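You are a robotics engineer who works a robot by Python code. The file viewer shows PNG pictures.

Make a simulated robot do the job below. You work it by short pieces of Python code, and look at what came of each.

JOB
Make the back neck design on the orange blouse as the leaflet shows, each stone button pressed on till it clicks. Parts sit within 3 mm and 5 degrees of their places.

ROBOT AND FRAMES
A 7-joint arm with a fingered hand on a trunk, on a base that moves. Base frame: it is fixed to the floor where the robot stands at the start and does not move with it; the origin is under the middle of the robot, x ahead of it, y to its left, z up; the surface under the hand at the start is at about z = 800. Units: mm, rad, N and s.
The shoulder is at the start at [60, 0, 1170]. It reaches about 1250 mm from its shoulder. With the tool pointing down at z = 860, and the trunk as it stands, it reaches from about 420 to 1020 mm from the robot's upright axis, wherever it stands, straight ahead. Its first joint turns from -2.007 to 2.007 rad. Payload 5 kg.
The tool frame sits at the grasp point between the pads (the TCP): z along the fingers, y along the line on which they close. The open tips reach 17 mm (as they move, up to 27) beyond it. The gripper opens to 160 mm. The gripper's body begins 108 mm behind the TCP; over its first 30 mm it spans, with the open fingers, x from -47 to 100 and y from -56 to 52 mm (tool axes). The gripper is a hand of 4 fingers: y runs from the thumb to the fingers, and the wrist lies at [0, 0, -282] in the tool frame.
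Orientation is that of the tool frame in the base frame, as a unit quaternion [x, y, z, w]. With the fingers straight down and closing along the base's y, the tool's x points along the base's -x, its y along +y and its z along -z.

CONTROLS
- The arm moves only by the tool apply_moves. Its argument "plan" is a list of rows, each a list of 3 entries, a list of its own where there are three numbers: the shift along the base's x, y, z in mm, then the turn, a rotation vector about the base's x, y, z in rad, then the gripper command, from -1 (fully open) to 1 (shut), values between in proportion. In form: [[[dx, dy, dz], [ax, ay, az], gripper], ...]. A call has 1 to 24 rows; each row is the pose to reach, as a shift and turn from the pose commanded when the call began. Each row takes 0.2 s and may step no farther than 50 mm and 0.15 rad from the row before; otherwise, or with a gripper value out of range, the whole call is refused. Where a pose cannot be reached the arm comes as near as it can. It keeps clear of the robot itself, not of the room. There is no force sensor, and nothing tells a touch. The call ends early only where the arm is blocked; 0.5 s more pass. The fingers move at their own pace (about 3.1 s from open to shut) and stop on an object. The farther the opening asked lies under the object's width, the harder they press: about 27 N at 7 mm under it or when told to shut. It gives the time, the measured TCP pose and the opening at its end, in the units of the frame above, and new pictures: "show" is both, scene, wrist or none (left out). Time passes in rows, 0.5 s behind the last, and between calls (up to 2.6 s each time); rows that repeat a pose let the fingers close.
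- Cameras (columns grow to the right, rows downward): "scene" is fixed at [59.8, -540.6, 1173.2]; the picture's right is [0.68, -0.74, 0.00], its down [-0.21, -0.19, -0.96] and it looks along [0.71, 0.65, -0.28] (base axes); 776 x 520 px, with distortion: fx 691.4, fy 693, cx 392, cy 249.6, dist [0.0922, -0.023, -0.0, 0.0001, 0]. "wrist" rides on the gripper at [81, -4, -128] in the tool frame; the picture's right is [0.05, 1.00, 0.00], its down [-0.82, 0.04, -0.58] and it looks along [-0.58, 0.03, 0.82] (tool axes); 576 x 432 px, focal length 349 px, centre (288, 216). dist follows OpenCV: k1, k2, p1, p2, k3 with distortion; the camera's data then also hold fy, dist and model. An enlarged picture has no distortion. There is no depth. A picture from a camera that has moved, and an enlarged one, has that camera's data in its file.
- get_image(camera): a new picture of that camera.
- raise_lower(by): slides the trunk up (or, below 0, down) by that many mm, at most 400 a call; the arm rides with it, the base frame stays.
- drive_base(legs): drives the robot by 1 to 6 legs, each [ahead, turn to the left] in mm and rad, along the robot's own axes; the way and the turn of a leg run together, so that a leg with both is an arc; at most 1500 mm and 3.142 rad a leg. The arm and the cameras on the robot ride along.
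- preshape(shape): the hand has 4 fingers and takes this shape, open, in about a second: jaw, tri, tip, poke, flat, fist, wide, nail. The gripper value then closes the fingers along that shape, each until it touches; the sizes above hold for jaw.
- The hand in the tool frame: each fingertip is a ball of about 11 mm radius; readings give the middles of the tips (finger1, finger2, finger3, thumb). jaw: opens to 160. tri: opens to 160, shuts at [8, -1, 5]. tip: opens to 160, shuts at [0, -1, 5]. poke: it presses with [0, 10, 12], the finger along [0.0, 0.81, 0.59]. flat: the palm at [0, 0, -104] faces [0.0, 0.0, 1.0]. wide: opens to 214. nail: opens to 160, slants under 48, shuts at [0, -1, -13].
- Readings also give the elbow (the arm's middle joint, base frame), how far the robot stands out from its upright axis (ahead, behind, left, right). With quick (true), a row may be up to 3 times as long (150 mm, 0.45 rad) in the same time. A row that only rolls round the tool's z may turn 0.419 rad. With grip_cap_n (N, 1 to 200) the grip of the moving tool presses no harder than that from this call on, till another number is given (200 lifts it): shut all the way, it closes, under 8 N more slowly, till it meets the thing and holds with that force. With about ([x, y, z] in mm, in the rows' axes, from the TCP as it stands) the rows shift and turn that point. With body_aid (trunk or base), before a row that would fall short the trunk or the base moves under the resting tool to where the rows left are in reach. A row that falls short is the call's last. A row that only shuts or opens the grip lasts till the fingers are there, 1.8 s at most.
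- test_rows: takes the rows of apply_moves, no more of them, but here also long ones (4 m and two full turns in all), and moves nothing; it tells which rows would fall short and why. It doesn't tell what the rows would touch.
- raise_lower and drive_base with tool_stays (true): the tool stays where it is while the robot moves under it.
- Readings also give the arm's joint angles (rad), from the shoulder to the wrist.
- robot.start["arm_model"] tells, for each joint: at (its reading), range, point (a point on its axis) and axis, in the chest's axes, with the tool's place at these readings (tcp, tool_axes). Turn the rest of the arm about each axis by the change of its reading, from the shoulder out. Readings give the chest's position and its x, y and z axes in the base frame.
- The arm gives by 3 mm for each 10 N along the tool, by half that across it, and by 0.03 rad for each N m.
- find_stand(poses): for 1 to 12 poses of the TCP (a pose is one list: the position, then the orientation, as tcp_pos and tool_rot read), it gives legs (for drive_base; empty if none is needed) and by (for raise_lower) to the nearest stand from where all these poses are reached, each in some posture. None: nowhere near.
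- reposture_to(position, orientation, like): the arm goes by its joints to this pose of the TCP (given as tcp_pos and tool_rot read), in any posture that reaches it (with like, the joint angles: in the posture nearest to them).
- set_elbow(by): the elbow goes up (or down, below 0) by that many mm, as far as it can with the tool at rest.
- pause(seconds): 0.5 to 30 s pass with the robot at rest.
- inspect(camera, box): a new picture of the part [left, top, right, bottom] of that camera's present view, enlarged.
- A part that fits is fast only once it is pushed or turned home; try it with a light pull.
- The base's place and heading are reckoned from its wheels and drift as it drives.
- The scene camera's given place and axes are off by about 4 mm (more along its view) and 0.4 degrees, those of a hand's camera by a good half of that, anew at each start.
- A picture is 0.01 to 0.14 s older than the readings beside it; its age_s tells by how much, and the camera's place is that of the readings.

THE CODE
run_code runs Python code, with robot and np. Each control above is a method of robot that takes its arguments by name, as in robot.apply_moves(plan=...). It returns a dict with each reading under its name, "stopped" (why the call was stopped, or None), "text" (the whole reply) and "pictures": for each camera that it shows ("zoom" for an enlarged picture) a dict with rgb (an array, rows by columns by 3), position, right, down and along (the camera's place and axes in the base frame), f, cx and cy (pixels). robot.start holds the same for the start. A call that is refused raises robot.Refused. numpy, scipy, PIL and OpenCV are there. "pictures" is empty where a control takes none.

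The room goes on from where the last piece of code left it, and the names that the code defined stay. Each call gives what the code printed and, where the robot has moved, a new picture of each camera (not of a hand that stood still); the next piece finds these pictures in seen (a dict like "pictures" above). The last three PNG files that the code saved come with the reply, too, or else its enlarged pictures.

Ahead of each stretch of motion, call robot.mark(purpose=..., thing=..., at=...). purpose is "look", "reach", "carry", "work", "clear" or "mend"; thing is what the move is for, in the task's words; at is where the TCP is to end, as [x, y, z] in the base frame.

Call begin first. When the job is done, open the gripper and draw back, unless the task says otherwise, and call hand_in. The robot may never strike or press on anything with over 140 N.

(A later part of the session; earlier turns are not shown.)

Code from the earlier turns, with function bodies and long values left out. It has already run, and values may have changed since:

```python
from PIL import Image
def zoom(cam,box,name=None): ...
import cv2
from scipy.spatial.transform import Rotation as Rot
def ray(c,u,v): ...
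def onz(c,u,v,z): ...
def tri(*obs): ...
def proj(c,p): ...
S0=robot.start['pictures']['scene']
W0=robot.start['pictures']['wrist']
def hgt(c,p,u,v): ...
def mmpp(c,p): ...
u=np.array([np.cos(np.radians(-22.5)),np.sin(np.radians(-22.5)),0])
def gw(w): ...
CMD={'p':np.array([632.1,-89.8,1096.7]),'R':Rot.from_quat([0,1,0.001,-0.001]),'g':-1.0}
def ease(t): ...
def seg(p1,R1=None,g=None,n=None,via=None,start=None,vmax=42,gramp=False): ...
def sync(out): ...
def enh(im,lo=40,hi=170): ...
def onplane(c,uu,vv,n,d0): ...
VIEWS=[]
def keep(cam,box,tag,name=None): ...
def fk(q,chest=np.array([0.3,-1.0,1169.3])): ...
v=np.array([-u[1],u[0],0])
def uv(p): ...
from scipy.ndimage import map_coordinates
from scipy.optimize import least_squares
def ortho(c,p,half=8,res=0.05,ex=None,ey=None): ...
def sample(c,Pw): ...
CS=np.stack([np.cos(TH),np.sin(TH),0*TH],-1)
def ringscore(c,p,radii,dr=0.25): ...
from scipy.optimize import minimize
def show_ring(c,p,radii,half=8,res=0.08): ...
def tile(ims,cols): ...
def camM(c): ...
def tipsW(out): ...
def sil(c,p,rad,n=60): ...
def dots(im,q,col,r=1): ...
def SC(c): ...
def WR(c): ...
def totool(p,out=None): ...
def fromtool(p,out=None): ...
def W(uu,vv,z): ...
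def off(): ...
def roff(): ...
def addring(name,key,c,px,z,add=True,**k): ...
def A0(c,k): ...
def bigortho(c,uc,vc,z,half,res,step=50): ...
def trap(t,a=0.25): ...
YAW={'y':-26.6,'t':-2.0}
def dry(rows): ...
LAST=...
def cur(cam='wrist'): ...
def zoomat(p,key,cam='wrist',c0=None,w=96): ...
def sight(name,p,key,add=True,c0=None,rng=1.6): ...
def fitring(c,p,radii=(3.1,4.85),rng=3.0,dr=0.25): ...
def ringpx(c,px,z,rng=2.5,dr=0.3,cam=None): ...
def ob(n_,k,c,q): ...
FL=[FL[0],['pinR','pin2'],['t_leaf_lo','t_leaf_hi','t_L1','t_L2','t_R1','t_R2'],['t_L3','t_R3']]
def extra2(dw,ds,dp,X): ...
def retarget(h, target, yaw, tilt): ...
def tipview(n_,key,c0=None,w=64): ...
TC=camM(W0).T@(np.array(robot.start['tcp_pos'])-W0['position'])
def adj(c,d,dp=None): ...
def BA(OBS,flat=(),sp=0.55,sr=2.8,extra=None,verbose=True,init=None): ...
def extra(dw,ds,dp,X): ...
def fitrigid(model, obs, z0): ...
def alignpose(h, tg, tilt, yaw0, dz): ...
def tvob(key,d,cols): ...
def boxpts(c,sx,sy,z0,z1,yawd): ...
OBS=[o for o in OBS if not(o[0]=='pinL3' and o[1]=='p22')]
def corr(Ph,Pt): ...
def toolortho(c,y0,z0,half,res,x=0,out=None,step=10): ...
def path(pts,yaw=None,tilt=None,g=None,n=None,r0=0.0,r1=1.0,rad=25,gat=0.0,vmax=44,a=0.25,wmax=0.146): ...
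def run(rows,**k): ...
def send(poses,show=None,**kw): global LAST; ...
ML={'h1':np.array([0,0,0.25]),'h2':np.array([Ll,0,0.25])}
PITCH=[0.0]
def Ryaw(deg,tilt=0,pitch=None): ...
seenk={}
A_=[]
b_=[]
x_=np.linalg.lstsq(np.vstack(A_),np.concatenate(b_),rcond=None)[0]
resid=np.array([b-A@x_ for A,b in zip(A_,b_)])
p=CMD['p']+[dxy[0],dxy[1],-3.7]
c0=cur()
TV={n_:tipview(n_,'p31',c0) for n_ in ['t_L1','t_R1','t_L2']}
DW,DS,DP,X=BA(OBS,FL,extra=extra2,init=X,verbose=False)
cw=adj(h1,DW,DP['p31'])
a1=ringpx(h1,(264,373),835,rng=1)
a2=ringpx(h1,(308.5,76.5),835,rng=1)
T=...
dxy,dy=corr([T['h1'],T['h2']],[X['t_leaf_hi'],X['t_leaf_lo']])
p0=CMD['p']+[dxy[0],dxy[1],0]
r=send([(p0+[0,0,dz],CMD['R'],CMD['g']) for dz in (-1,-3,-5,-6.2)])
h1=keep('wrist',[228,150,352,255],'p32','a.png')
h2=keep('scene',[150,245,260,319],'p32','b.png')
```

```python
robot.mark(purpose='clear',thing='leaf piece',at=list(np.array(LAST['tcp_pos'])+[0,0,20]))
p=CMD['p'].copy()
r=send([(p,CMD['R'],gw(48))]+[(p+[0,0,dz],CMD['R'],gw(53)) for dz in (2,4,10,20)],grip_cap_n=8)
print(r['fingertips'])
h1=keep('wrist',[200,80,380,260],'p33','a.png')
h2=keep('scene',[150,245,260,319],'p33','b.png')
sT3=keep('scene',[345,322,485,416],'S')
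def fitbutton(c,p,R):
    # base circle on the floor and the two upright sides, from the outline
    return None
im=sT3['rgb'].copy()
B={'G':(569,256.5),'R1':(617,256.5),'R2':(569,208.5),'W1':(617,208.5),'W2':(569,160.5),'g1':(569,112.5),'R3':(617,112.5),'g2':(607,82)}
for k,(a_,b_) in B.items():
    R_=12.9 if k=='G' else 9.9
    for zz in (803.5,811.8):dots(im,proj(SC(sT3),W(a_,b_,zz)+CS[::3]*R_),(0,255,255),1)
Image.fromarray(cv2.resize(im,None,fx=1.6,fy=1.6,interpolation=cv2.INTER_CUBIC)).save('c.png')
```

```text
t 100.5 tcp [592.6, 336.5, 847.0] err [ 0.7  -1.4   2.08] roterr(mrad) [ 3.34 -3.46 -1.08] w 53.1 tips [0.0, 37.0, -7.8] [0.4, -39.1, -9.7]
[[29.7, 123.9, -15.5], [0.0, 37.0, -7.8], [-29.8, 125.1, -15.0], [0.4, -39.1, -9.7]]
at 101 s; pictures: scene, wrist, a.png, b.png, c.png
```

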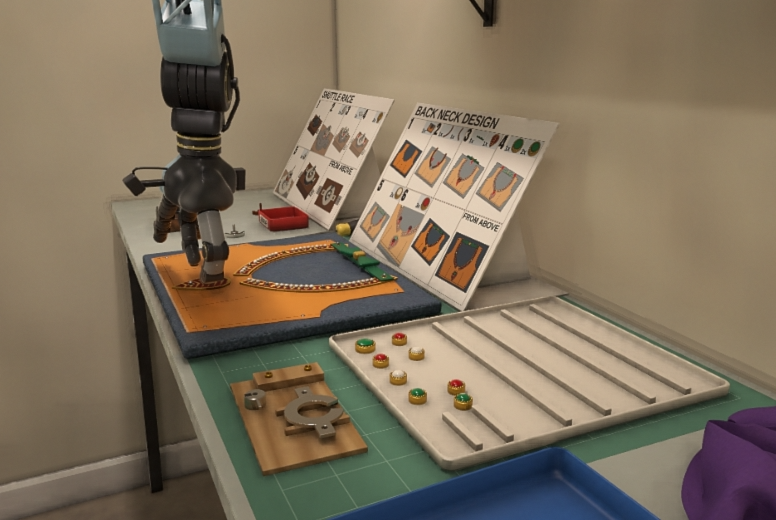

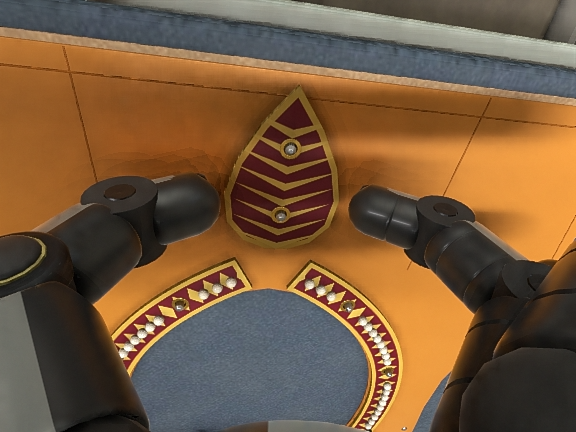

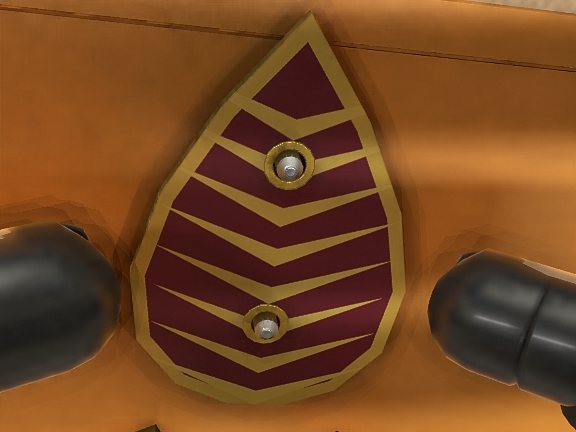

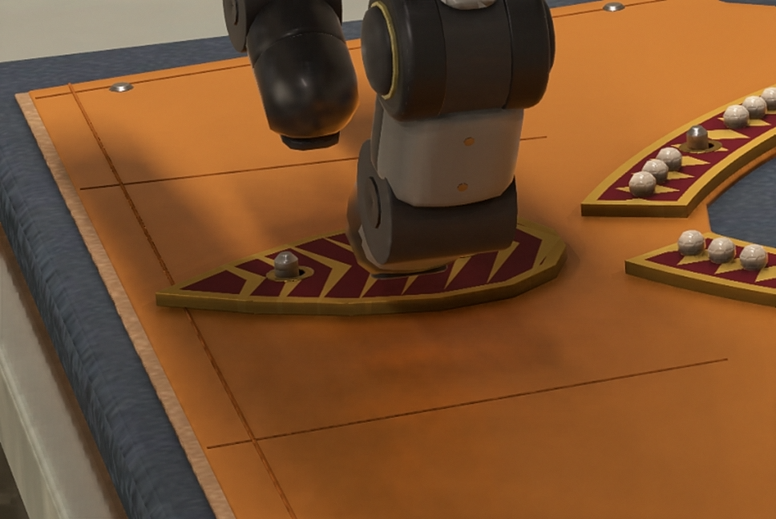

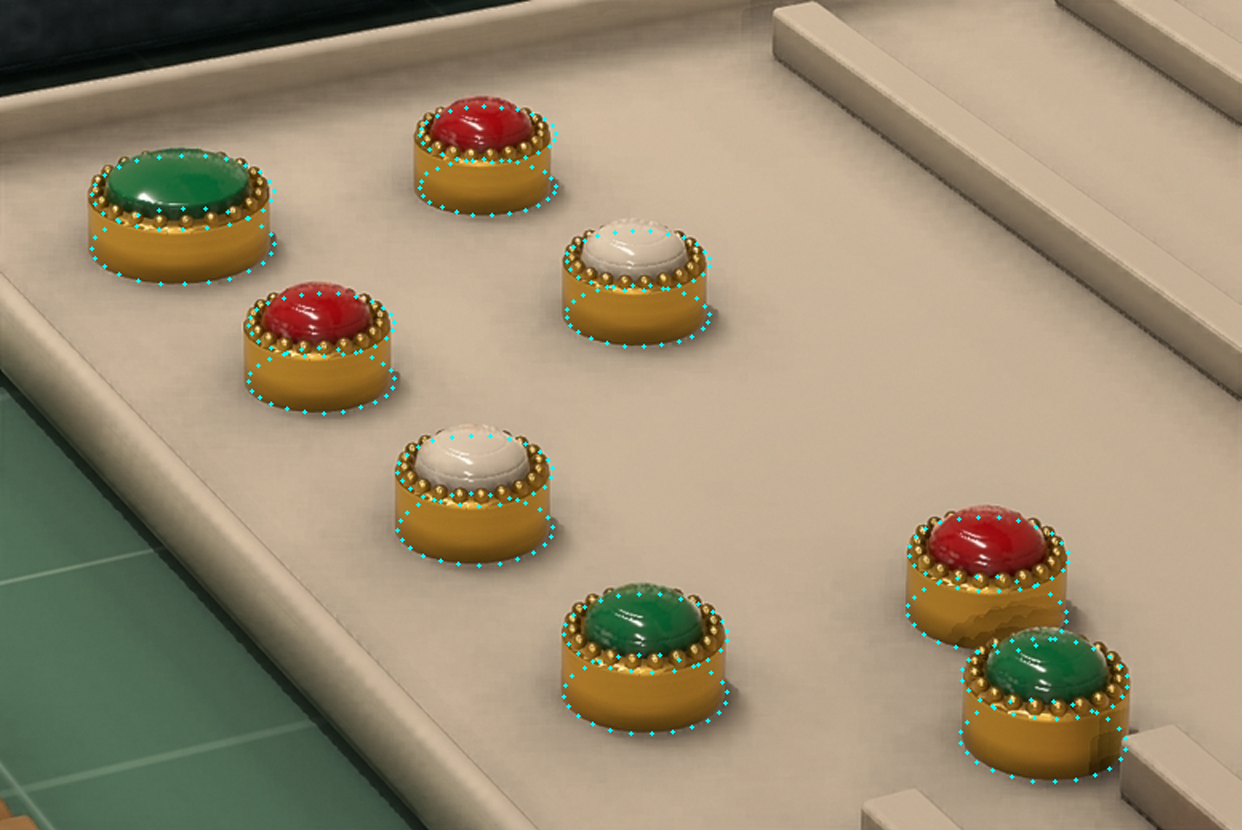

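```python
CM={'p2':((799.6,-75.7,876.1),(0.6,-3.2,1.1),(2.39,1.51,1.21)),'p3':((806.8,-73.1,824.9),(-0.25,-2.63,1.0),(2.86,3.44,4.97)),
'p6':((746.7,-183.8,835.5),(0.59,-2.18,0.2),(3.27,-2.09,6.06)),'p8':((699.1,187.6,846.9),(1.91,-2.17,1.59),(1.47,-2.12,-1.76)),
'p9':((696.0,187.4,834.4),(1.15,-1.2,0.3),(-0.51,-2.15,0.38)),'p11':((695.2,185.4,841.6),(1.55,-2.85,1.5),(1.33,-2.93,0.33)),
'p15':((756.1,366.9,836.9),(0.87,-1.28,1.44),(1.29,2.41,0.22)),'p18':((755.2,365.7,841.7),(1.15,-2.74,0.44),(3.3,1.87,-3.69)),
'p22':((828.5,238.7,848.7),(0.84,-2.11,0.28),(5.43,-0.95,1.13)),'p23':((826.8,239.1,846.2),(1.08,-2.48,0.28),(4.13,-3.48,3.0)),
'p30':((595.1,340.9,835.5),(1.3,-1.03,0.68),(1.68,-0.72,-1.13)),'p31':((592.7,336.2,831.9),(1.17,-1.78,0.78),(1.4,-3.26,0.92))}
POSE={}
for k,(t,e,re) in CM.items():
    z=[z for z in VIEWS if z['tag']==k and z['cam']=='wrist'][0]
    POSE[k]=(np.array(t)-e,Rot.from_rotvec(-np.array(re)/1000)*Rot.from_quat(z['rot']),adj(z,DW,DP[k]))
A_=[];b_=[];Ms_=[]
for k,(p,Rc,c) in POSE.items():
    A_.append(np.c_[Rc.as_matrix(),np.eye(3)[:,:2]]);b_.append(c['position']+camM(c)@TC-p);Ms_.append(Rc.as_matrix().T@camM(c))
x_=np.linalg.lstsq(np.vstack(A_),np.concatenate(b_),rcond=None)[0];print(x_)
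Mm=Rot.from_matrix(Ms_).mean()
for (k,(p,Rc,c)),A,b,M in zip(POSE.items(),A_,b_,Ms_):print(k,b-A@x_,Rc.apply((Rot.from_matrix(M)*Mm.inv()).as_rotvec())*1000)
```

```text
[ 1.74 -1.42 -1.75  2.69 -1.49]
p2 [-0.61 -0.02 -0.08] [ 0.09  0.61 -2.11]
p3 [ 0.23 -0.47 -0.02] [2.42 0.95 2.88]
p6 [-0.25 -0.5  -0.38] [ 0.79 -1.17  5.67]
p8 [-0.45 -0.02  0.41] [ 2.29 -5.59 -0.14]
p9 [0.63 0.53 0.35] [-1.53  1.04 -1.51]
p11 [-0.18 -0.06 -0.54] [ 0.23 -1.09 -0.65]
p15 [-0.15  0.27 -0.16] [ 0.09  1.1  -0.58]
p18 [ 0.23 -0.21  0.13] [ 4.78  0.69 -4.24]
p22 [0.17 0.02 0.23] [ 2.33 -0.37  1.2 ]
p23 [ 0.14 -0.28 -0.35] [ 3.06 -1.11  2.69]
p30 [ 0.4   0.31 -0.36] [ 3.99 -2.68 -2.47]
p31 [-0.17  0.43  0.75] [ 4.38  1.16 -1.78]
at 101 s; pictures: none, as the robot has not moved
```

```python
XC=x_.copy();WO=np.array([XC[3],XC[4],0.9]);XT=XC[:3]+[0,0,0.9]   # true TCP = command + WO
def camcmd(z,p=None,R=None):
    p=CMD['p'] if p is None else p;R=CMD['R'] if R is None else R
    M=(R*Mm).as_matrix();t=p+WO+R.apply(XT)
    o=dict(z);o.update(position=t-M@TC,right=M[:,0],down=M[:,1],along=M[:,2]);return o
print(camcmd(h1)['position']-WR(h1)['position'])
def gradim(c,s=1.2):
    im=cv2.GaussianBlur(c['rgb'].astype(np.float32),(0,0),s)
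    return cv2.Sobel(im,cv2.CV_32F,1,0)/8,cv2.Sobel(im,cv2.CV_32F,0,1)/8
def cylcurves(cc,b,ax,R_,H=8.0,arc=85,sides=True):
    d=cc['position']-b;e1=d-ax*(d@ax);e1/=np.linalg.norm(e1);e2=np.cross(ax,e1)
    t=np.radians(np.linspace(-arc,arc,41));cur_=[b+R_*(np.cos(t)[:,None]*e1+np.sin(t)[:,None]*e2)]
    if sides:
        for s in (-1,1):cur_.append(b+s*R_*e2+np.linspace(0.5,H-0.5,14)[:,None]*ax)
    return cur_
def edgescore(cc,G,curves):
    s=0
    for cv_ in curves:
        q=proj(cc,cv_);t=np.gradient(q,axis=0);n_=np.c_[-t[:,1],t[:,0]];n_/=np.linalg.norm(n_,axis=1)[:,None]+1e-9
        g=np.stack([map_coordinates(G[0][...,k],[q[:,1],q[:,0]],order=1)*n_[:,0]+map_coordinates(G[1][...,k],[q[:,1],q[:,0]],order=1)*n_[:,1] for k in range(3)],-1)
        s+=np.sqrt(np.linalg.norm(g,axis=-1)+0.3).sum()
    return s
EZ=np.array([0,0,1.]);ZF=803.5
def fitontray(c,b0,R_,rng=1.5):
    cc=SC(c);G=gradim(c);f=lambda x:-edgescore(cc,G,cylcurves(cc,b0+[x[0],x[1],0],EZ,R_))
    g=min(((f([a,b]),a,b) for a in np.arange(-rng,rng+.01,.3) for b in np.arange(-rng,rng+.01,.3)));x0=np.array(g[1:])
    o=minimize(f,x0,method='Nelder-Mead',options=dict(xatol=0.01,initial_simplex=[x0,x0+[.15,0],x0+[0,.15]]));return b0+[o.x[0],o.x[1],0],-o.fun
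RAD=lambda k:13.0 if k=='G' else 10.0
BP={}
for k,(a_,b_) in B.items():
    BP[k],s=fitontray(sT3,W(a_,b_,ZF),RAD(k));print(k,uv(BP[k]),round(s,1))
PITCH[0]=0.0
def grasp_cmd(b,yaw,tilt,zt):
    Rn=Ryaw(yaw,tilt);p=b-Rn.apply([0.3,-2.0,0]);p[2]=zt;return p-WO
pg=grasp_cmd(BP['G'],41,-6,808.3)
rows=path([CMD['p']+[0,0,12]+30*u-40*v,pg+[0,0,42],pg],yaw=41,tilt=-6,g=gw(31),n=16,rad=25,r1=0.7,a=0.3)
rows=[(p,R*Rot.from_rotvec([0,np.radians(2.5)*(1-ease(min(1,(i+1)/8))),0]),g) for i,(p,R,g) in enumerate(rows)]
print(len(rows),send(rows,test=True),max((b[1]*a[1].inv()).magnitude() for a,b in zip(rows,rows[1:])))
for p,R,g in rows:print(uv(p),end=' ')
```

```text
[ 0.07 -0.75 -0.17]
G [568.61 257.13 803.5 ] 329.4
R1 [616.34 256.86 803.5 ] 347.3
R2 [568.59 209.08 803.5 ] 332.4
W1 [616.69 209.02 803.5 ] 340.6
W2 [568.84 161.09 803.5 ] 321.4
g1 [568.99 113.19 803.5 ] 307.2
R3 [617.19 113.3  803.5 ] 293.4
g2 [607.48  82.39 803.5 ] 297.3
16 every row is in reach
fingertips at the last pose, as now bent (base frame): [[519.0, 93.0, 836.0], [598.0, 48.0, 820.0], [563.0, 133.0, 837.0], [647.0, -9.0, 814.0]] 0.10762503966956438
[419.44 536.14 845.68] [425.16 528.52 847.97] [434.67 515.78 851.74] [446.83 496.67 854.76] [460.76 470.95 855.78] [474.62 442.81 855.17] [488.3  414.6  854.29] [501.98 386.38 853.4 ] [515.66 358.16 852.52] [529.34 329.95 851.63] [543.02 301.73 850.75] [555.77 275.42 849.52] [563.37 259.75 836.68] [563.91 258.64 820.47] [563.91 258.64 810.67] [563.91 258.64 807.4 ]
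at 101 s; pictures: scene, wrist
```

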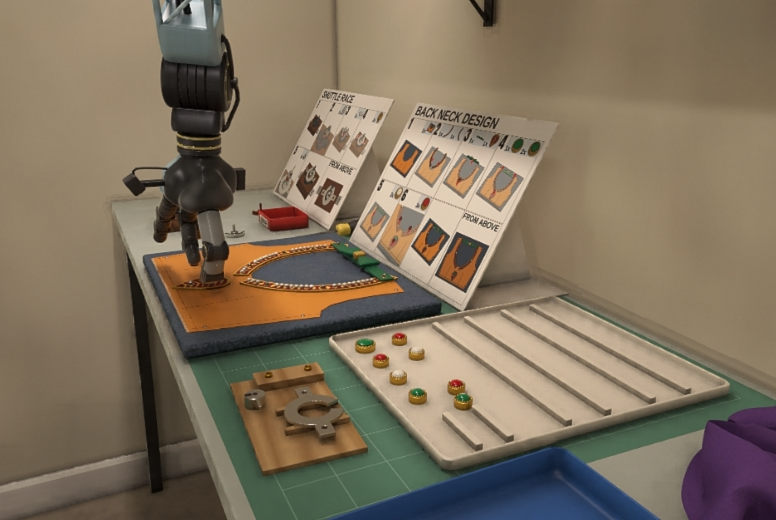

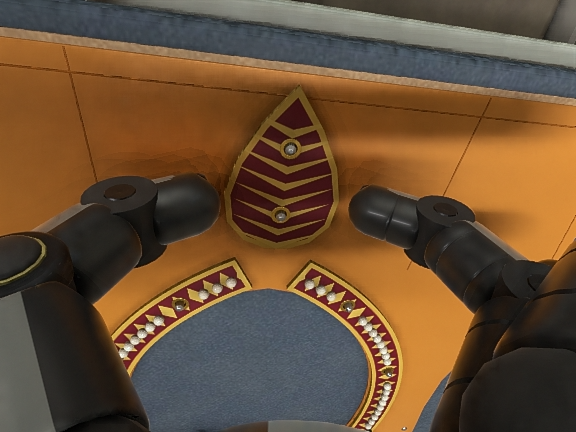

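```python
robot.mark(purpose='reach',thing='big green stone button',at=list(pg+WO))
r=run(rows)
print(uv(r['tcp_pos']),r['fingertips'])
h1=keep('wrist',[210,140,360,252],'p34','a.png')
h2=keep('scene',[320,290,460,384],'p34','b.png')
```

```text
t 104.2 tcp [620.7, 20.9, 808.6] err [ 0.74 -2.26  1.2 ] roterr(mrad) [0.71 3.8  0.91] w 31.1 tips [0.2, 26.1, -12.3] [0.5, -29.2, -13.6]
[565.45 256.84 808.6 ] [[30.0, 124.2, -13.6], [0.2, 26.1, -12.3], [-29.9, 122.0, -11.9], [0.5, -29.2, -13.6]]
at 104 s; pictures: scene, wrist, a.png, b.png
```

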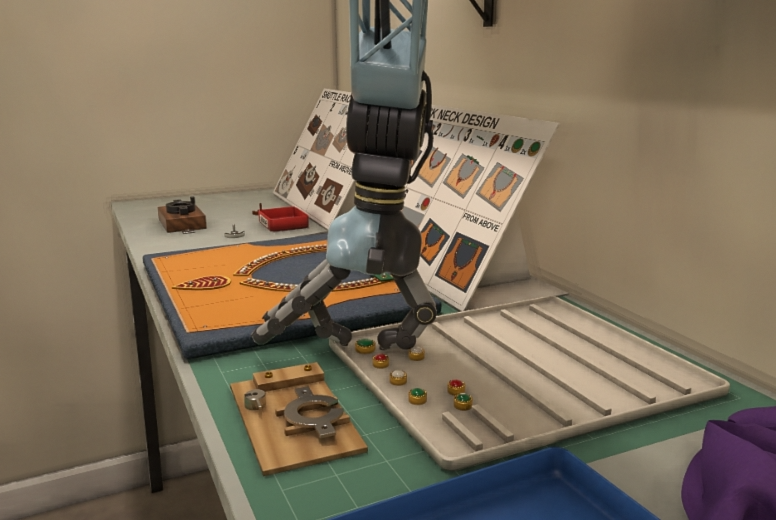

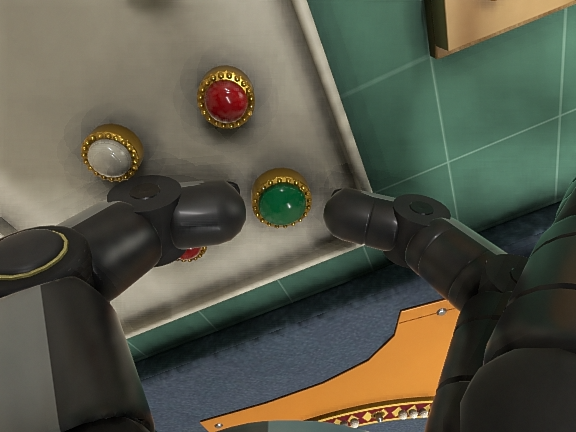

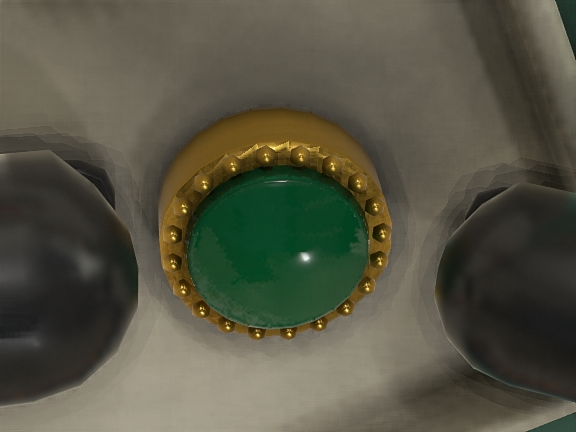

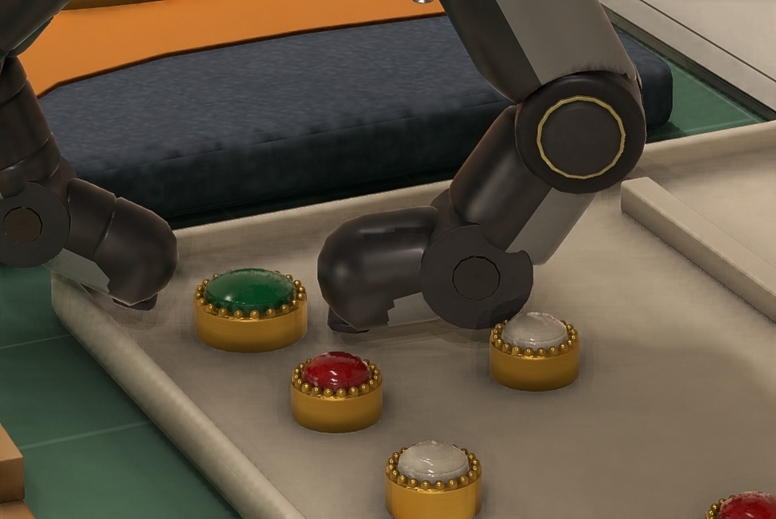

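```python
def drawbtn(c,cc,b,R_,ax=EZ,H=8.0):
    im=c['rgb'].copy();e1=np.cross(ax,[0,1,0]);e1/=np.linalg.norm(e1);e2=np.cross(ax,e1);C_=CS[::2,:1]*e1+CS[::2,1:2]*e2
    dots(im,proj(cc,b+C_*R_),(0,255,255),1);dots(im,proj(cc,b+ax*H+C_*R_),(255,0,255),1);return im
def tcpc(): return CMD['p']+WO
def tool_c(p): return CMD['R'].inv().apply(np.array(p)-tcpc())
im0=drawbtn(h1,camcmd(h1),BP['G'],13)
r=send([(CMD['p'],CMD['R'],1.0)],grip_cap_n=8)
print(r['fingertips'])
robot.mark(purpose='carry',thing='big green stone button',at=list(tcpc()+[0,0,36]))
r=run(path([CMD['p']+[0,0,36]],n=5,a=0.3))
print(uv(r['tcp_pos']),r['fingertips'])
h1=keep('wrist',[222,155,342,245],'p35')
h2=keep('scene',[325,285,405,338],'p35','b.png')
Image.fromarray(tile([im0,h1['rgb']],2)).save('a.png')
```

```text
t 105.7 tcp [619.8, 23.2, 809.1] err [-0.16  0.04  1.7 ] roterr(mrad) [12.07  7.94  3.26] w 16.9 tips [0.4, 18.7, -12.1] [0.7, -22.6, -14.7]
[[30.2, 110.6, -4.1], [0.4, 18.7, -12.1], [-30.8, 116.5, -7.8], [0.7, -22.6, -14.7]]
t 107.1 tcp [621.4, 21.1, 846.2] err [ 1.44 -2.06  2.8 ] roterr(mrad) [-0.9  -3.31  2.56] w 16.9 tips [0.4, 18.7, -12.1] [0.7, -22.6, -14.7]
[566.02 257.29 846.2 ] [[30.0, 95.7, 4.7], [0.4, 18.7, -12.1], [-29.9, 105.8, 0.5], [0.7, -22.6, -14.7]]
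at 107 s; pictures: scene, wrist, b.png, a.png
```

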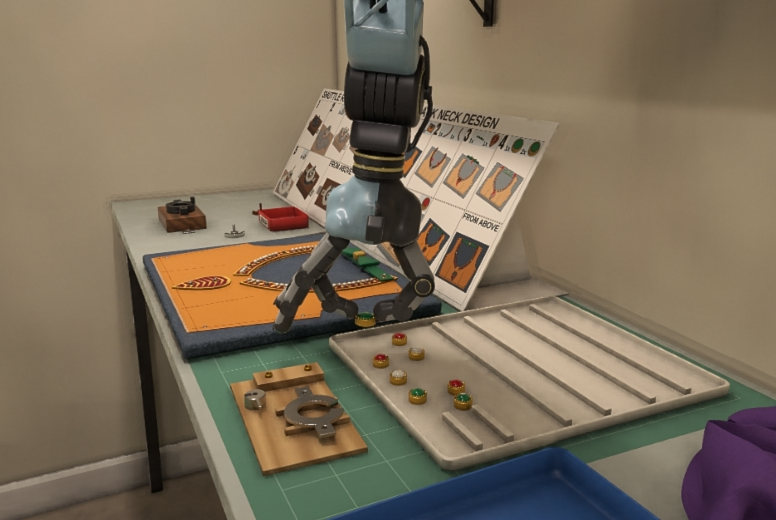

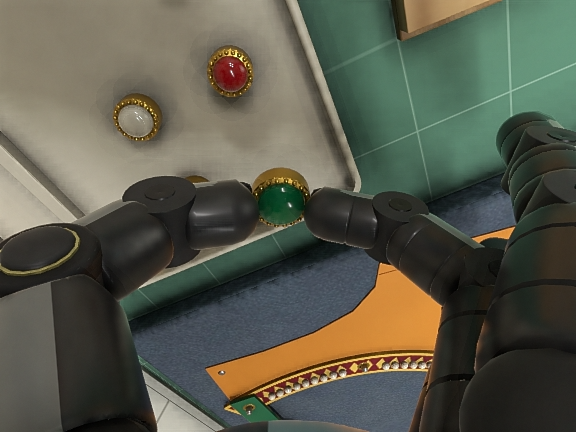

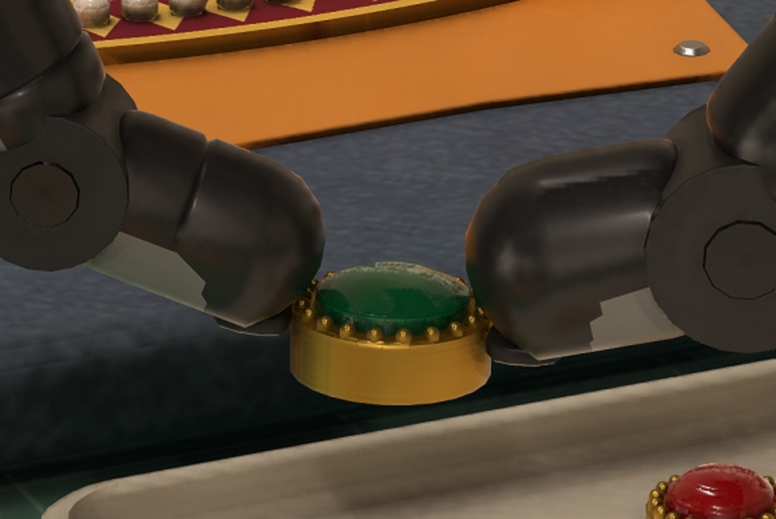

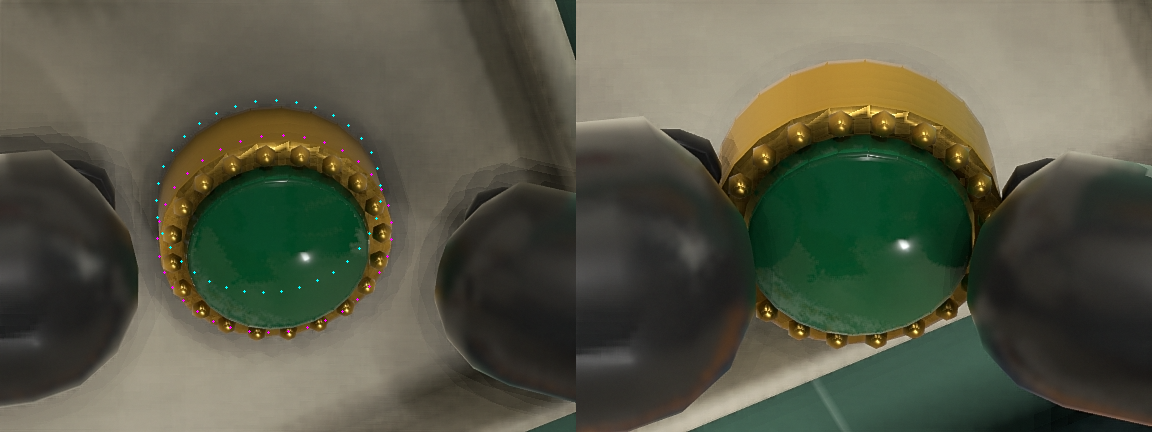

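```python
def camboth(z,w=0.3):
    a=camcmd(z);b=WR(z);Ma=camM(a);Mb=camM(b)
    ta=a['position']+Ma@TC;tb=b['position']+Mb@TC
    M=(Rot.from_matrix([Ma,Mb]).mean([0.5,0.5])).as_matrix();t=ta*(1-w)+tb*w
    o=dict(z);o.update(position=t-M@TC,right=M[:,0],down=M[:,1],along=M[:,2]);return o
def fitheld(views,b0,R_,rng=2.0,ax0=EZ,free_tilt=True):
    # views: (image dict, camera, arc, sides)
    Gs=[gradim(c) for c,cc,arc,sd in views]
    def mk(x):return b0+x[:3],Rot.from_rotvec([x[3]/10,x[4]/10,0]).apply(ax0)
    def f(x):
        b,ax=mk(x);return -sum(edgescore(cc,G,cylcurves(cc,b,ax,R_,arc=arc,sides=sd)) for (c,cc,arc,sd),G in zip(views,Gs))+2*(x[3]**2+x[4]**2)*(1 if free_tilt else 300)
    rs=np.random.RandomState(0);S=np.c_[rs.uniform(-rng,rng,(1500,3)),np.zeros((1500,2))];val=np.array([f(x) for x in S]);best=None
    for x0 in S[np.argsort(val)[:6]]:
        o=minimize(f,x0,method='Nelder-Mead',options=dict(xatol=0.01,fatol=0.01,initial_simplex=np.vstack([x0,x0+np.eye(5)*0.3])))
        if best is None or o.fun<best.fun:best=o
    b,ax=mk(best.x);print('score',round(-best.fun,1),'shift',best.x[:3],'axis deg',np.degrees(ax[:2]),'tool',tool_c(b));return b,ax
cw=camboth(h1)
b,ax=fitheld([(h1,cw,55,False),(h2,SC(h2),85,True)],BP['G']+[0,0,35.5],13)
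Image.fromarray(tile([drawbtn(h1,cw,b,13,ax),drawbtn(h2,SC(h2),b,13,ax)],2)).save('a.png')
hG=tool_c(b);axG=CMD['R'].inv().apply(ax)
chk=keep('scene',[150,245,270,325],'S');im=chk['rgb'].copy()
for k in ('t_leaf_lo','t_leaf_hi','t_L1','t_R1','pinL'):dots(im,proj(SC(chk),X[k]),(0,255,0),1)
Image.fromarray(im).save('b.png');print(proj(SC(h2),X['pinR']))
```

```text
score 437.1 shift [1.03 0.43 0.11] axis deg [ 3.08 -1.02] tool [-0.76 -2.87  4.91]
[691.51  45.46]
at 107 s; pictures: a.png, b.png
```

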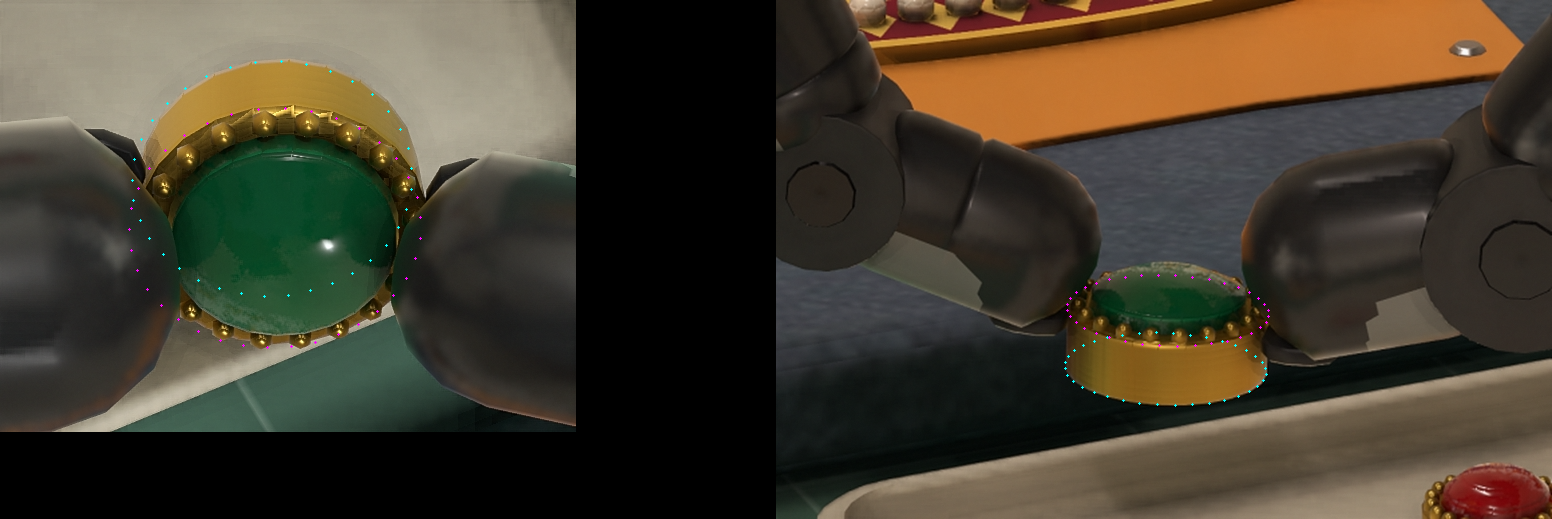

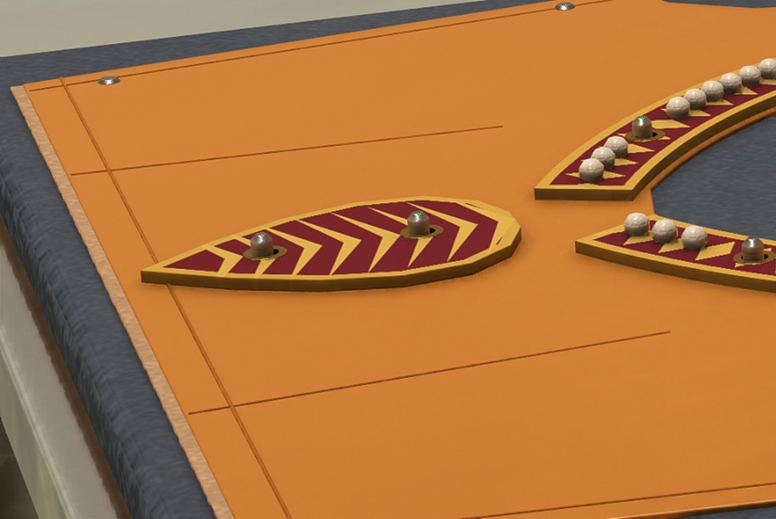

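```python
def place_cmd(h,tip,yaw,tilt,dz): return tip+[0,0,dz]-Ryaw(yaw,tilt).apply(h)-WO
ph=place_cmd(hG,X['t_leaf_hi'],67.5,-3.3,3.5);print(np.degrees(Ryaw(67.5,-3.3).apply(axG)[:2]))
rows=path([CMD['p']+[0,0,12]-15*u+30*v,ph+[0,0,18],ph],yaw=67.5,tilt=-3.3,n=14,rad=25,r1=0.8,a=0.3)
print(len(rows),send(rows,test=True))
robot.mark(purpose='carry',thing='big green stone button',at=list(ph+WO))
r=run(rows)
print(r['fingertips'],r['joint angles'])
h1=keep('wrist',[222,155,342,245],'p36')
h2=keep('scene',[180,250,250,297],'p36')
cw=camboth(h1)
b,ax=fitheld([(h1,cw,55,False),(h2,SC(h2),85,True)],tcpc()+CMD['R'].apply(hG),13,rng=1.5)
print('offset',b-X['t_leaf_hi'])
im=drawbtn(h2,SC(h2),b,13,ax);dots(im,proj(SC(h2),X['t_leaf_hi']),(0,255,0),2)
Image.fromarray(tile([drawbtn(h1,cw,b,13,ax),im],2)).save('a.png')
```

```text
[0.72 1.5 ]
14 every row is in reach
fingertips at the last pose, as now bent (base frame): [[509.0, 339.0, 840.0], [594.0, 336.0, 852.0], [523.0, 398.0, 846.0], [632.0, 321.0, 852.0]]
t 110.3 tcp [608.5, 330.0, 838.4] err [ 0.21 -2.26  0.14] roterr(mrad) [ 2.86 -0.46 -0.51] w 16.9 tips [0.4, 18.7, -12.1] [0.7, -22.6, -14.7]
[[30.0, 95.7, 4.7], [0.4, 18.7, -12.1], [-29.9, 105.8, 0.5], [0.7, -22.6, -14.7]] [0.005, 0.927, 0.71, 1.836, -0.805, 0.731, -1.597]
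score 505.8 shift [-0.32 -0.03 -0.85] axis deg [0.28 0.95] tool [-0.61 -2.64  5.78]
offset [-0.32 -0.03  2.65]
at 110 s; pictures: scene, wrist, a.png
```

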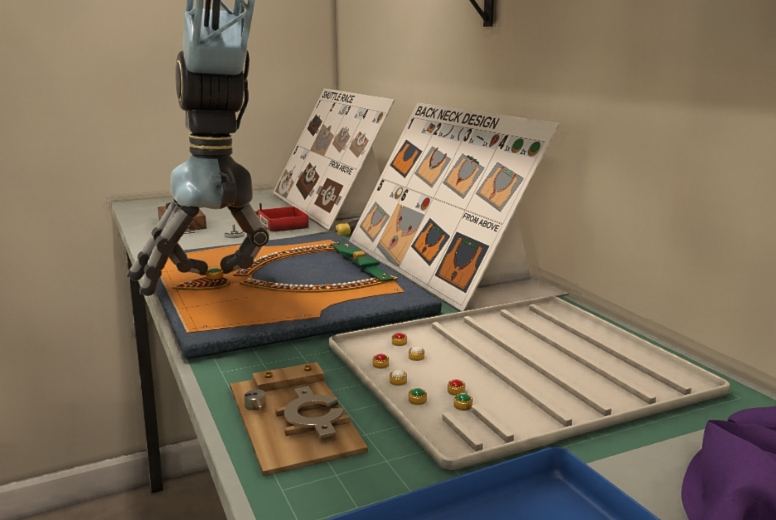

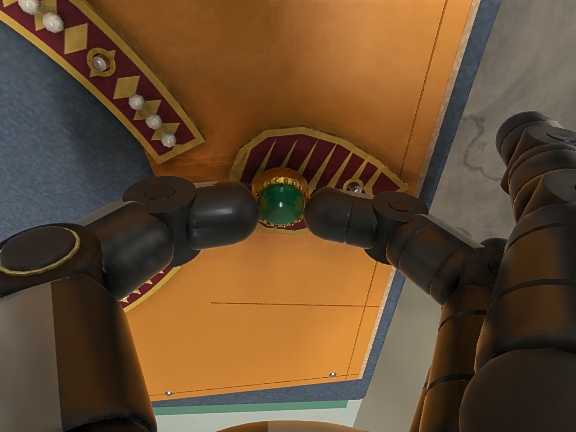

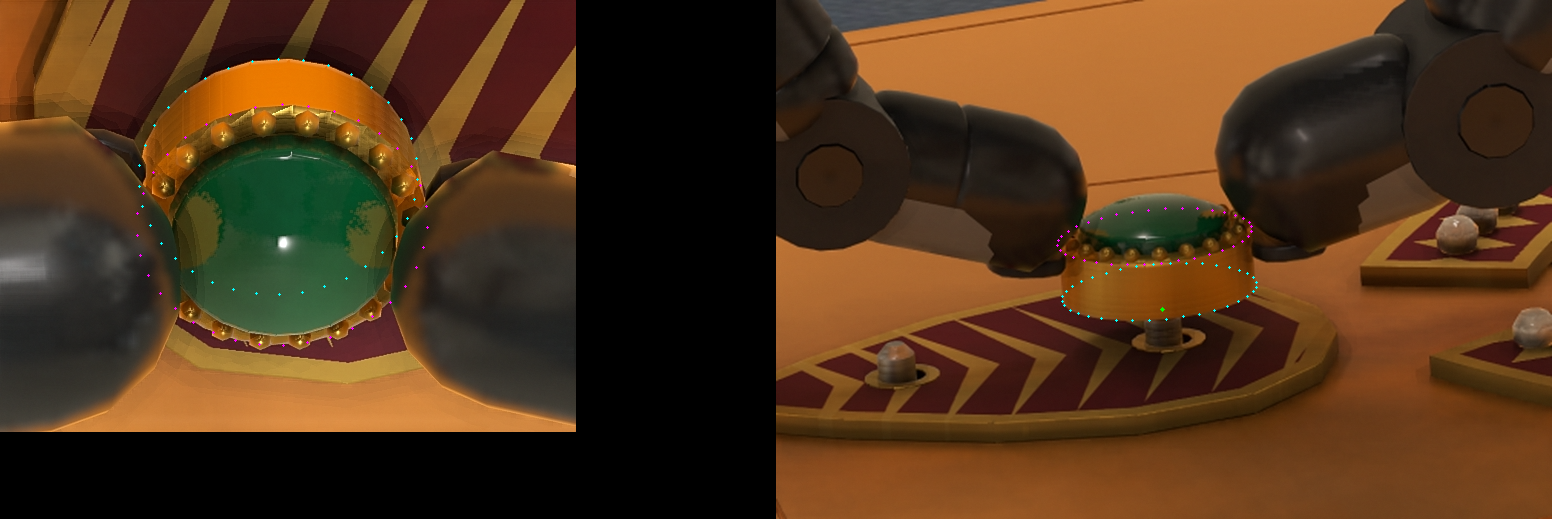

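```python
def tipview(n_,key,c0=None,w=64):
    z=zoomat(X[n_],key,c0=c0,w=w)
    if z is None:return None
    q=proj(camboth(z),X[n_]);im=z['rgb'].copy();x0,y0=int(round(q[0]))-100,int(round(q[1]))-100
    pad=cv2.copyMakeBorder(im,150,150,150,150,cv2.BORDER_CONSTANT)[y0+150:y0+350,x0+150:x0+350]
    z['crop']=(x0,y0);big=cv2.resize(pad,None,fx=2,fy=2,interpolation=cv2.INTER_CUBIC)
    dots(big,(proj(camboth(z),X[n_]+CS[::6]*1.1)-[x0,y0])*2+0.5,(0,255,0),1);return z,big
c0=cur();TV={n_:tipview(n_,'p36',c0) for n_ in ['t_R1','t_leaf_lo','pinL']}
Image.fromarray(tile([t[1] for t in TV.values()],3)).save('a.png')
```

```text
at 110 s; pictures: a.png
```

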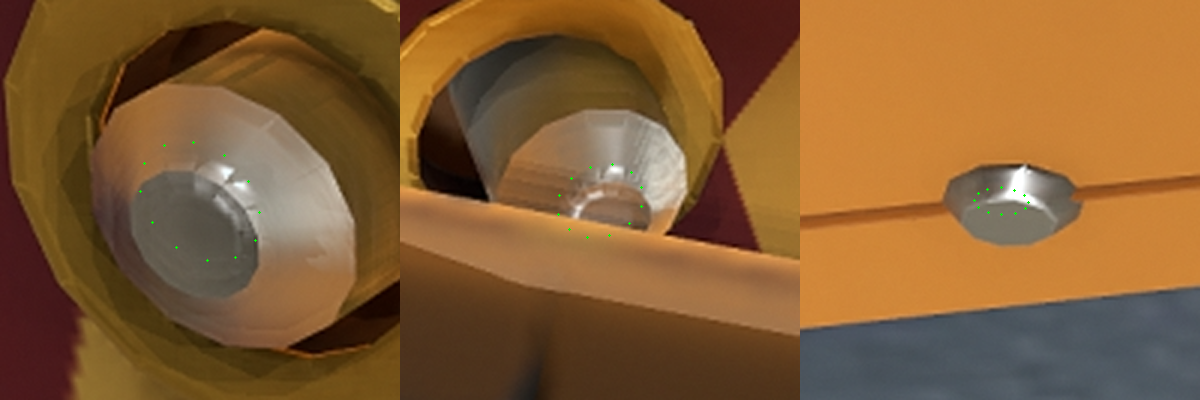

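```python
def tvpx(d,cols):
    o=[]
    for i,(n_,t) in enumerate(TV.items()):
        if n_ in d:
            z=t[0];px=d[n_];o.append((X[n_],z,np.array([z['crop'][0]+(px[0]-400*(i%cols)-0.5)/2,z['crop'][1]+(px[1]-400*(i//cols)-0.5)/2])))
    return o
Z6=np.zeros(6)
def refine(lm):
    cs=[camboth(z) for p,z,q in lm]
    def res(x):return np.r_[np.concatenate([(proj(adj(c,Z6,x),p)-q)*mmpp(c,p)/0.15 for c,(p,z,q) in zip(cs,lm)]),x/[.45,.45,.55,2,2,2]]
    o=least_squares(res,Z6);print('pose fix',o.x,'res',o.fun[:-6]*0.15);return o.x
dp=refine(tvpx(dict(t_R1=(195,233),t_leaf_lo=(610,221),pinL=(1008,224)),3))
cw=adj(camboth(h1),Z6,dp)
b,ax=fitheld([(h1,cw,55,False),(h2,SC(h2),85,True)],b,13,rng=0.8)
print('offset',b-X['t_leaf_hi'])
```

```text
pose fix [ 0.01 -0.34 -0.6  -0.32  0.73 -1.33] res [ 0.03 -0.05 -0.04  0.02 -0.01 -0.02]
score 478.7 shift [-0.15 -0.73 -0.01] axis deg [0.71 2.  ] tool [ 0.13 -2.78  5.78]
offset [-0.47 -0.77  2.64]
at 110 s; pictures: none, as the robot has not moved
```

```python
p0=CMD['p']+[0.42,0.6,0];zG0=CMD['p'][2]
robot.mark(purpose='carry',thing='big green stone button',at=list(p0+WO+[0,0,-7]))
r=send([(p0+[0,0,dz],CMD['R'],CMD['g']) for dz in (-1.2,-3.5,-5.8,-7.5)])
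print(r['fingertips'])
h1=keep('wrist',[222,155,342,245],'p37')
h2=keep('scene',[180,250,250,297],'p37')
Image.fromarray(tile([h1['rgb'],drawbtn(h2,SC(h2),np.r_[X['t_leaf_hi'][:2],826.2],13)],2)).save('a.png')
```

```text
t 111.3 tcp [610.4, 331.2, 832.7] err [ 1.69 -1.66  1.94] roterr(mrad) [ 2.86 -0.46 -0.51] w 16.9 tips [0.4, 18.7, -12.1] [0.7, -22.6, -14.7]
[[30.0, 95.7, 4.7], [0.4, 18.7, -12.1], [-29.9, 105.8, 0.5], [0.7, -22.6, -14.7]]
at 111 s; pictures: scene, wrist, a.png
```

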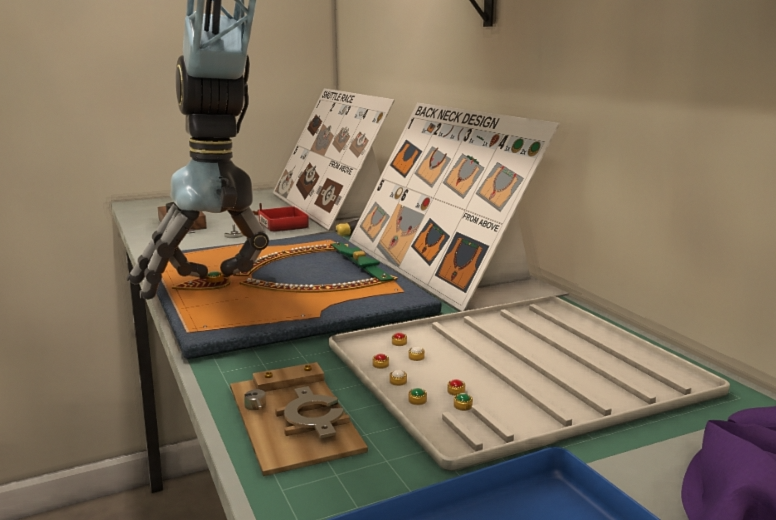

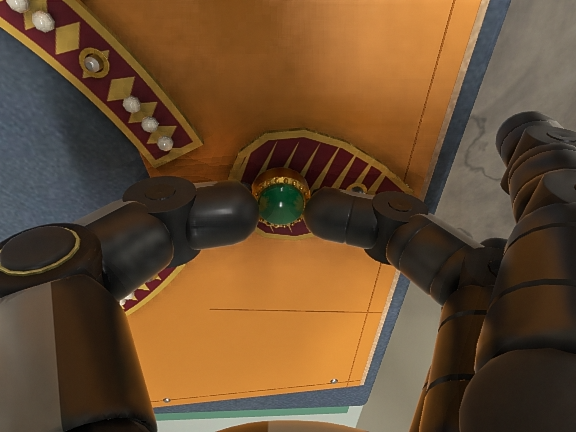

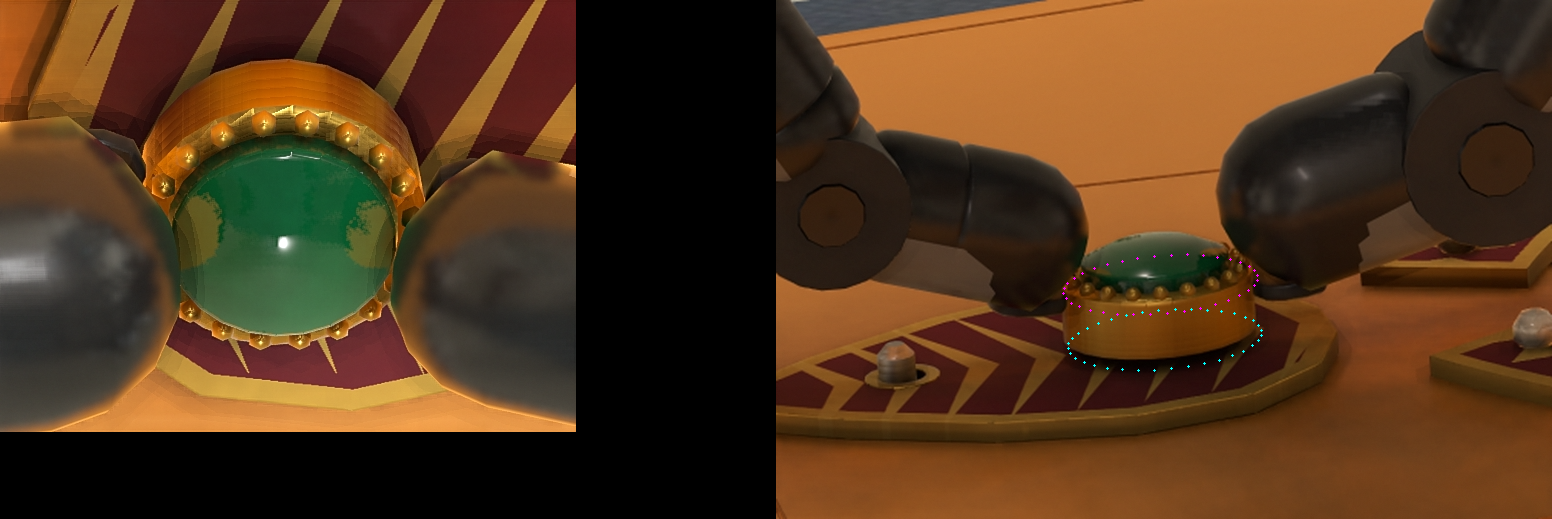

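```python
p0=CMD['p']+0.4*S0['right']
robot.mark(purpose='work',thing='big green stone button',at=list(p0+WO+[0,0,-4.5]))
r=send([(p0+[0,0,dz],CMD['R'],CMD['g']) for dz in (-1.5,-3,-4.5)],grip_cap_n=20)
print(r['fingertips'])
h1=keep('wrist',[222,155,342,245],'p38')
h2=keep('scene',[180,250,250,297],'p38')
Image.fromarray(tile([h1['rgb'],drawbtn(h2,SC(h2),np.r_[X['t_leaf_hi'][:2],826.2],13)],2)).save('a.png')
```

```text
t 112.1 tcp [610.1, 329.0, 832.1] err [ 1.12 -3.57  5.84] roterr(mrad) [ 3.92 -2.15 -1.67] w 16.3 tips [0.4, 18.7, -12.1] [0.7, -22.6, -14.7]
[[30.5, 95.1, 3.9], [0.4, 18.7, -12.1], [-30.4, 104.8, 1.3], [0.7, -22.6, -14.7]]
at 112 s; pictures: scene, wrist, a.png
```

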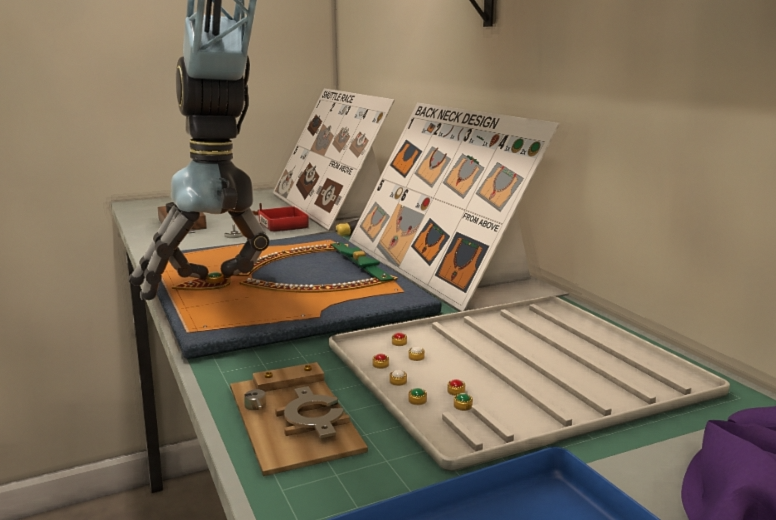

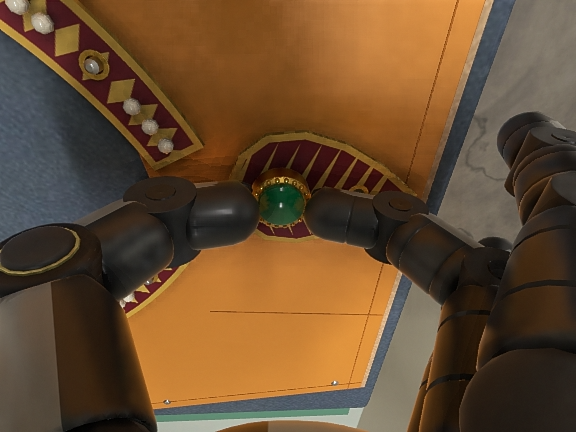

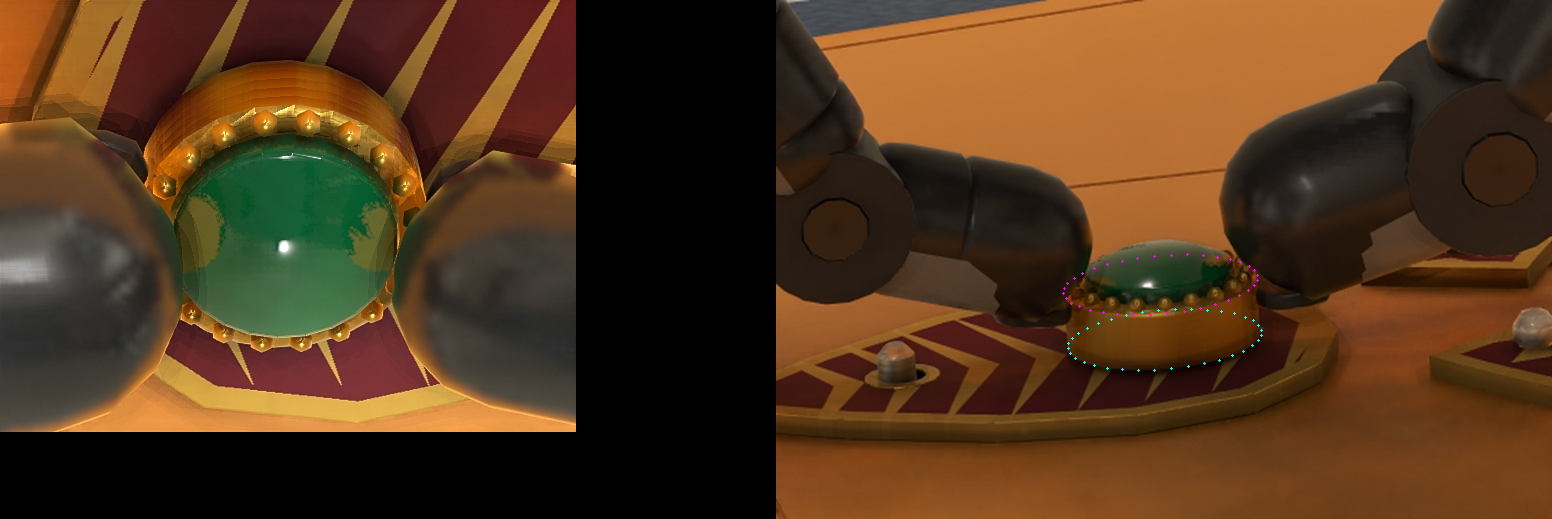

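```python
hb=h2
p0=CMD['p'].copy()
robot.mark(purpose='work',thing='big green stone button',at=list(p0+WO+[0,0,-4]))
r=send([(p0+[0,0,dz],CMD['R'],CMD['g']) for dz in (-2,-4)])
print(r['fingertips'])
h1=keep('wrist',[222,155,342,245],'p39')
h2=keep('scene',[180,250,250,297],'p39')
Image.fromarray(np.vstack([cv2.resize(c['rgb'][200:420,200:580],None,fx=2.5,fy=2.5,interpolation=cv2.INTER_CUBIC) for c in (hb,h2)])).save('a.png')
```

```text
t 112.8 tcp [610.2, 329.0, 831.7] err [ 1.22 -3.57  9.44] roterr(mrad) [ 3.92 -2.15 -1.67] w 17.1 tips [0.4, 18.7, -12.1] [-0.4, -22.6, -14.7]
[[30.5, 95.1, 3.9], [0.4, 18.7, -12.1], [-30.3, 103.6, 1.1], [-0.4, -22.6, -14.7]]
at 113 s; pictures: scene, wrist, a.png
```

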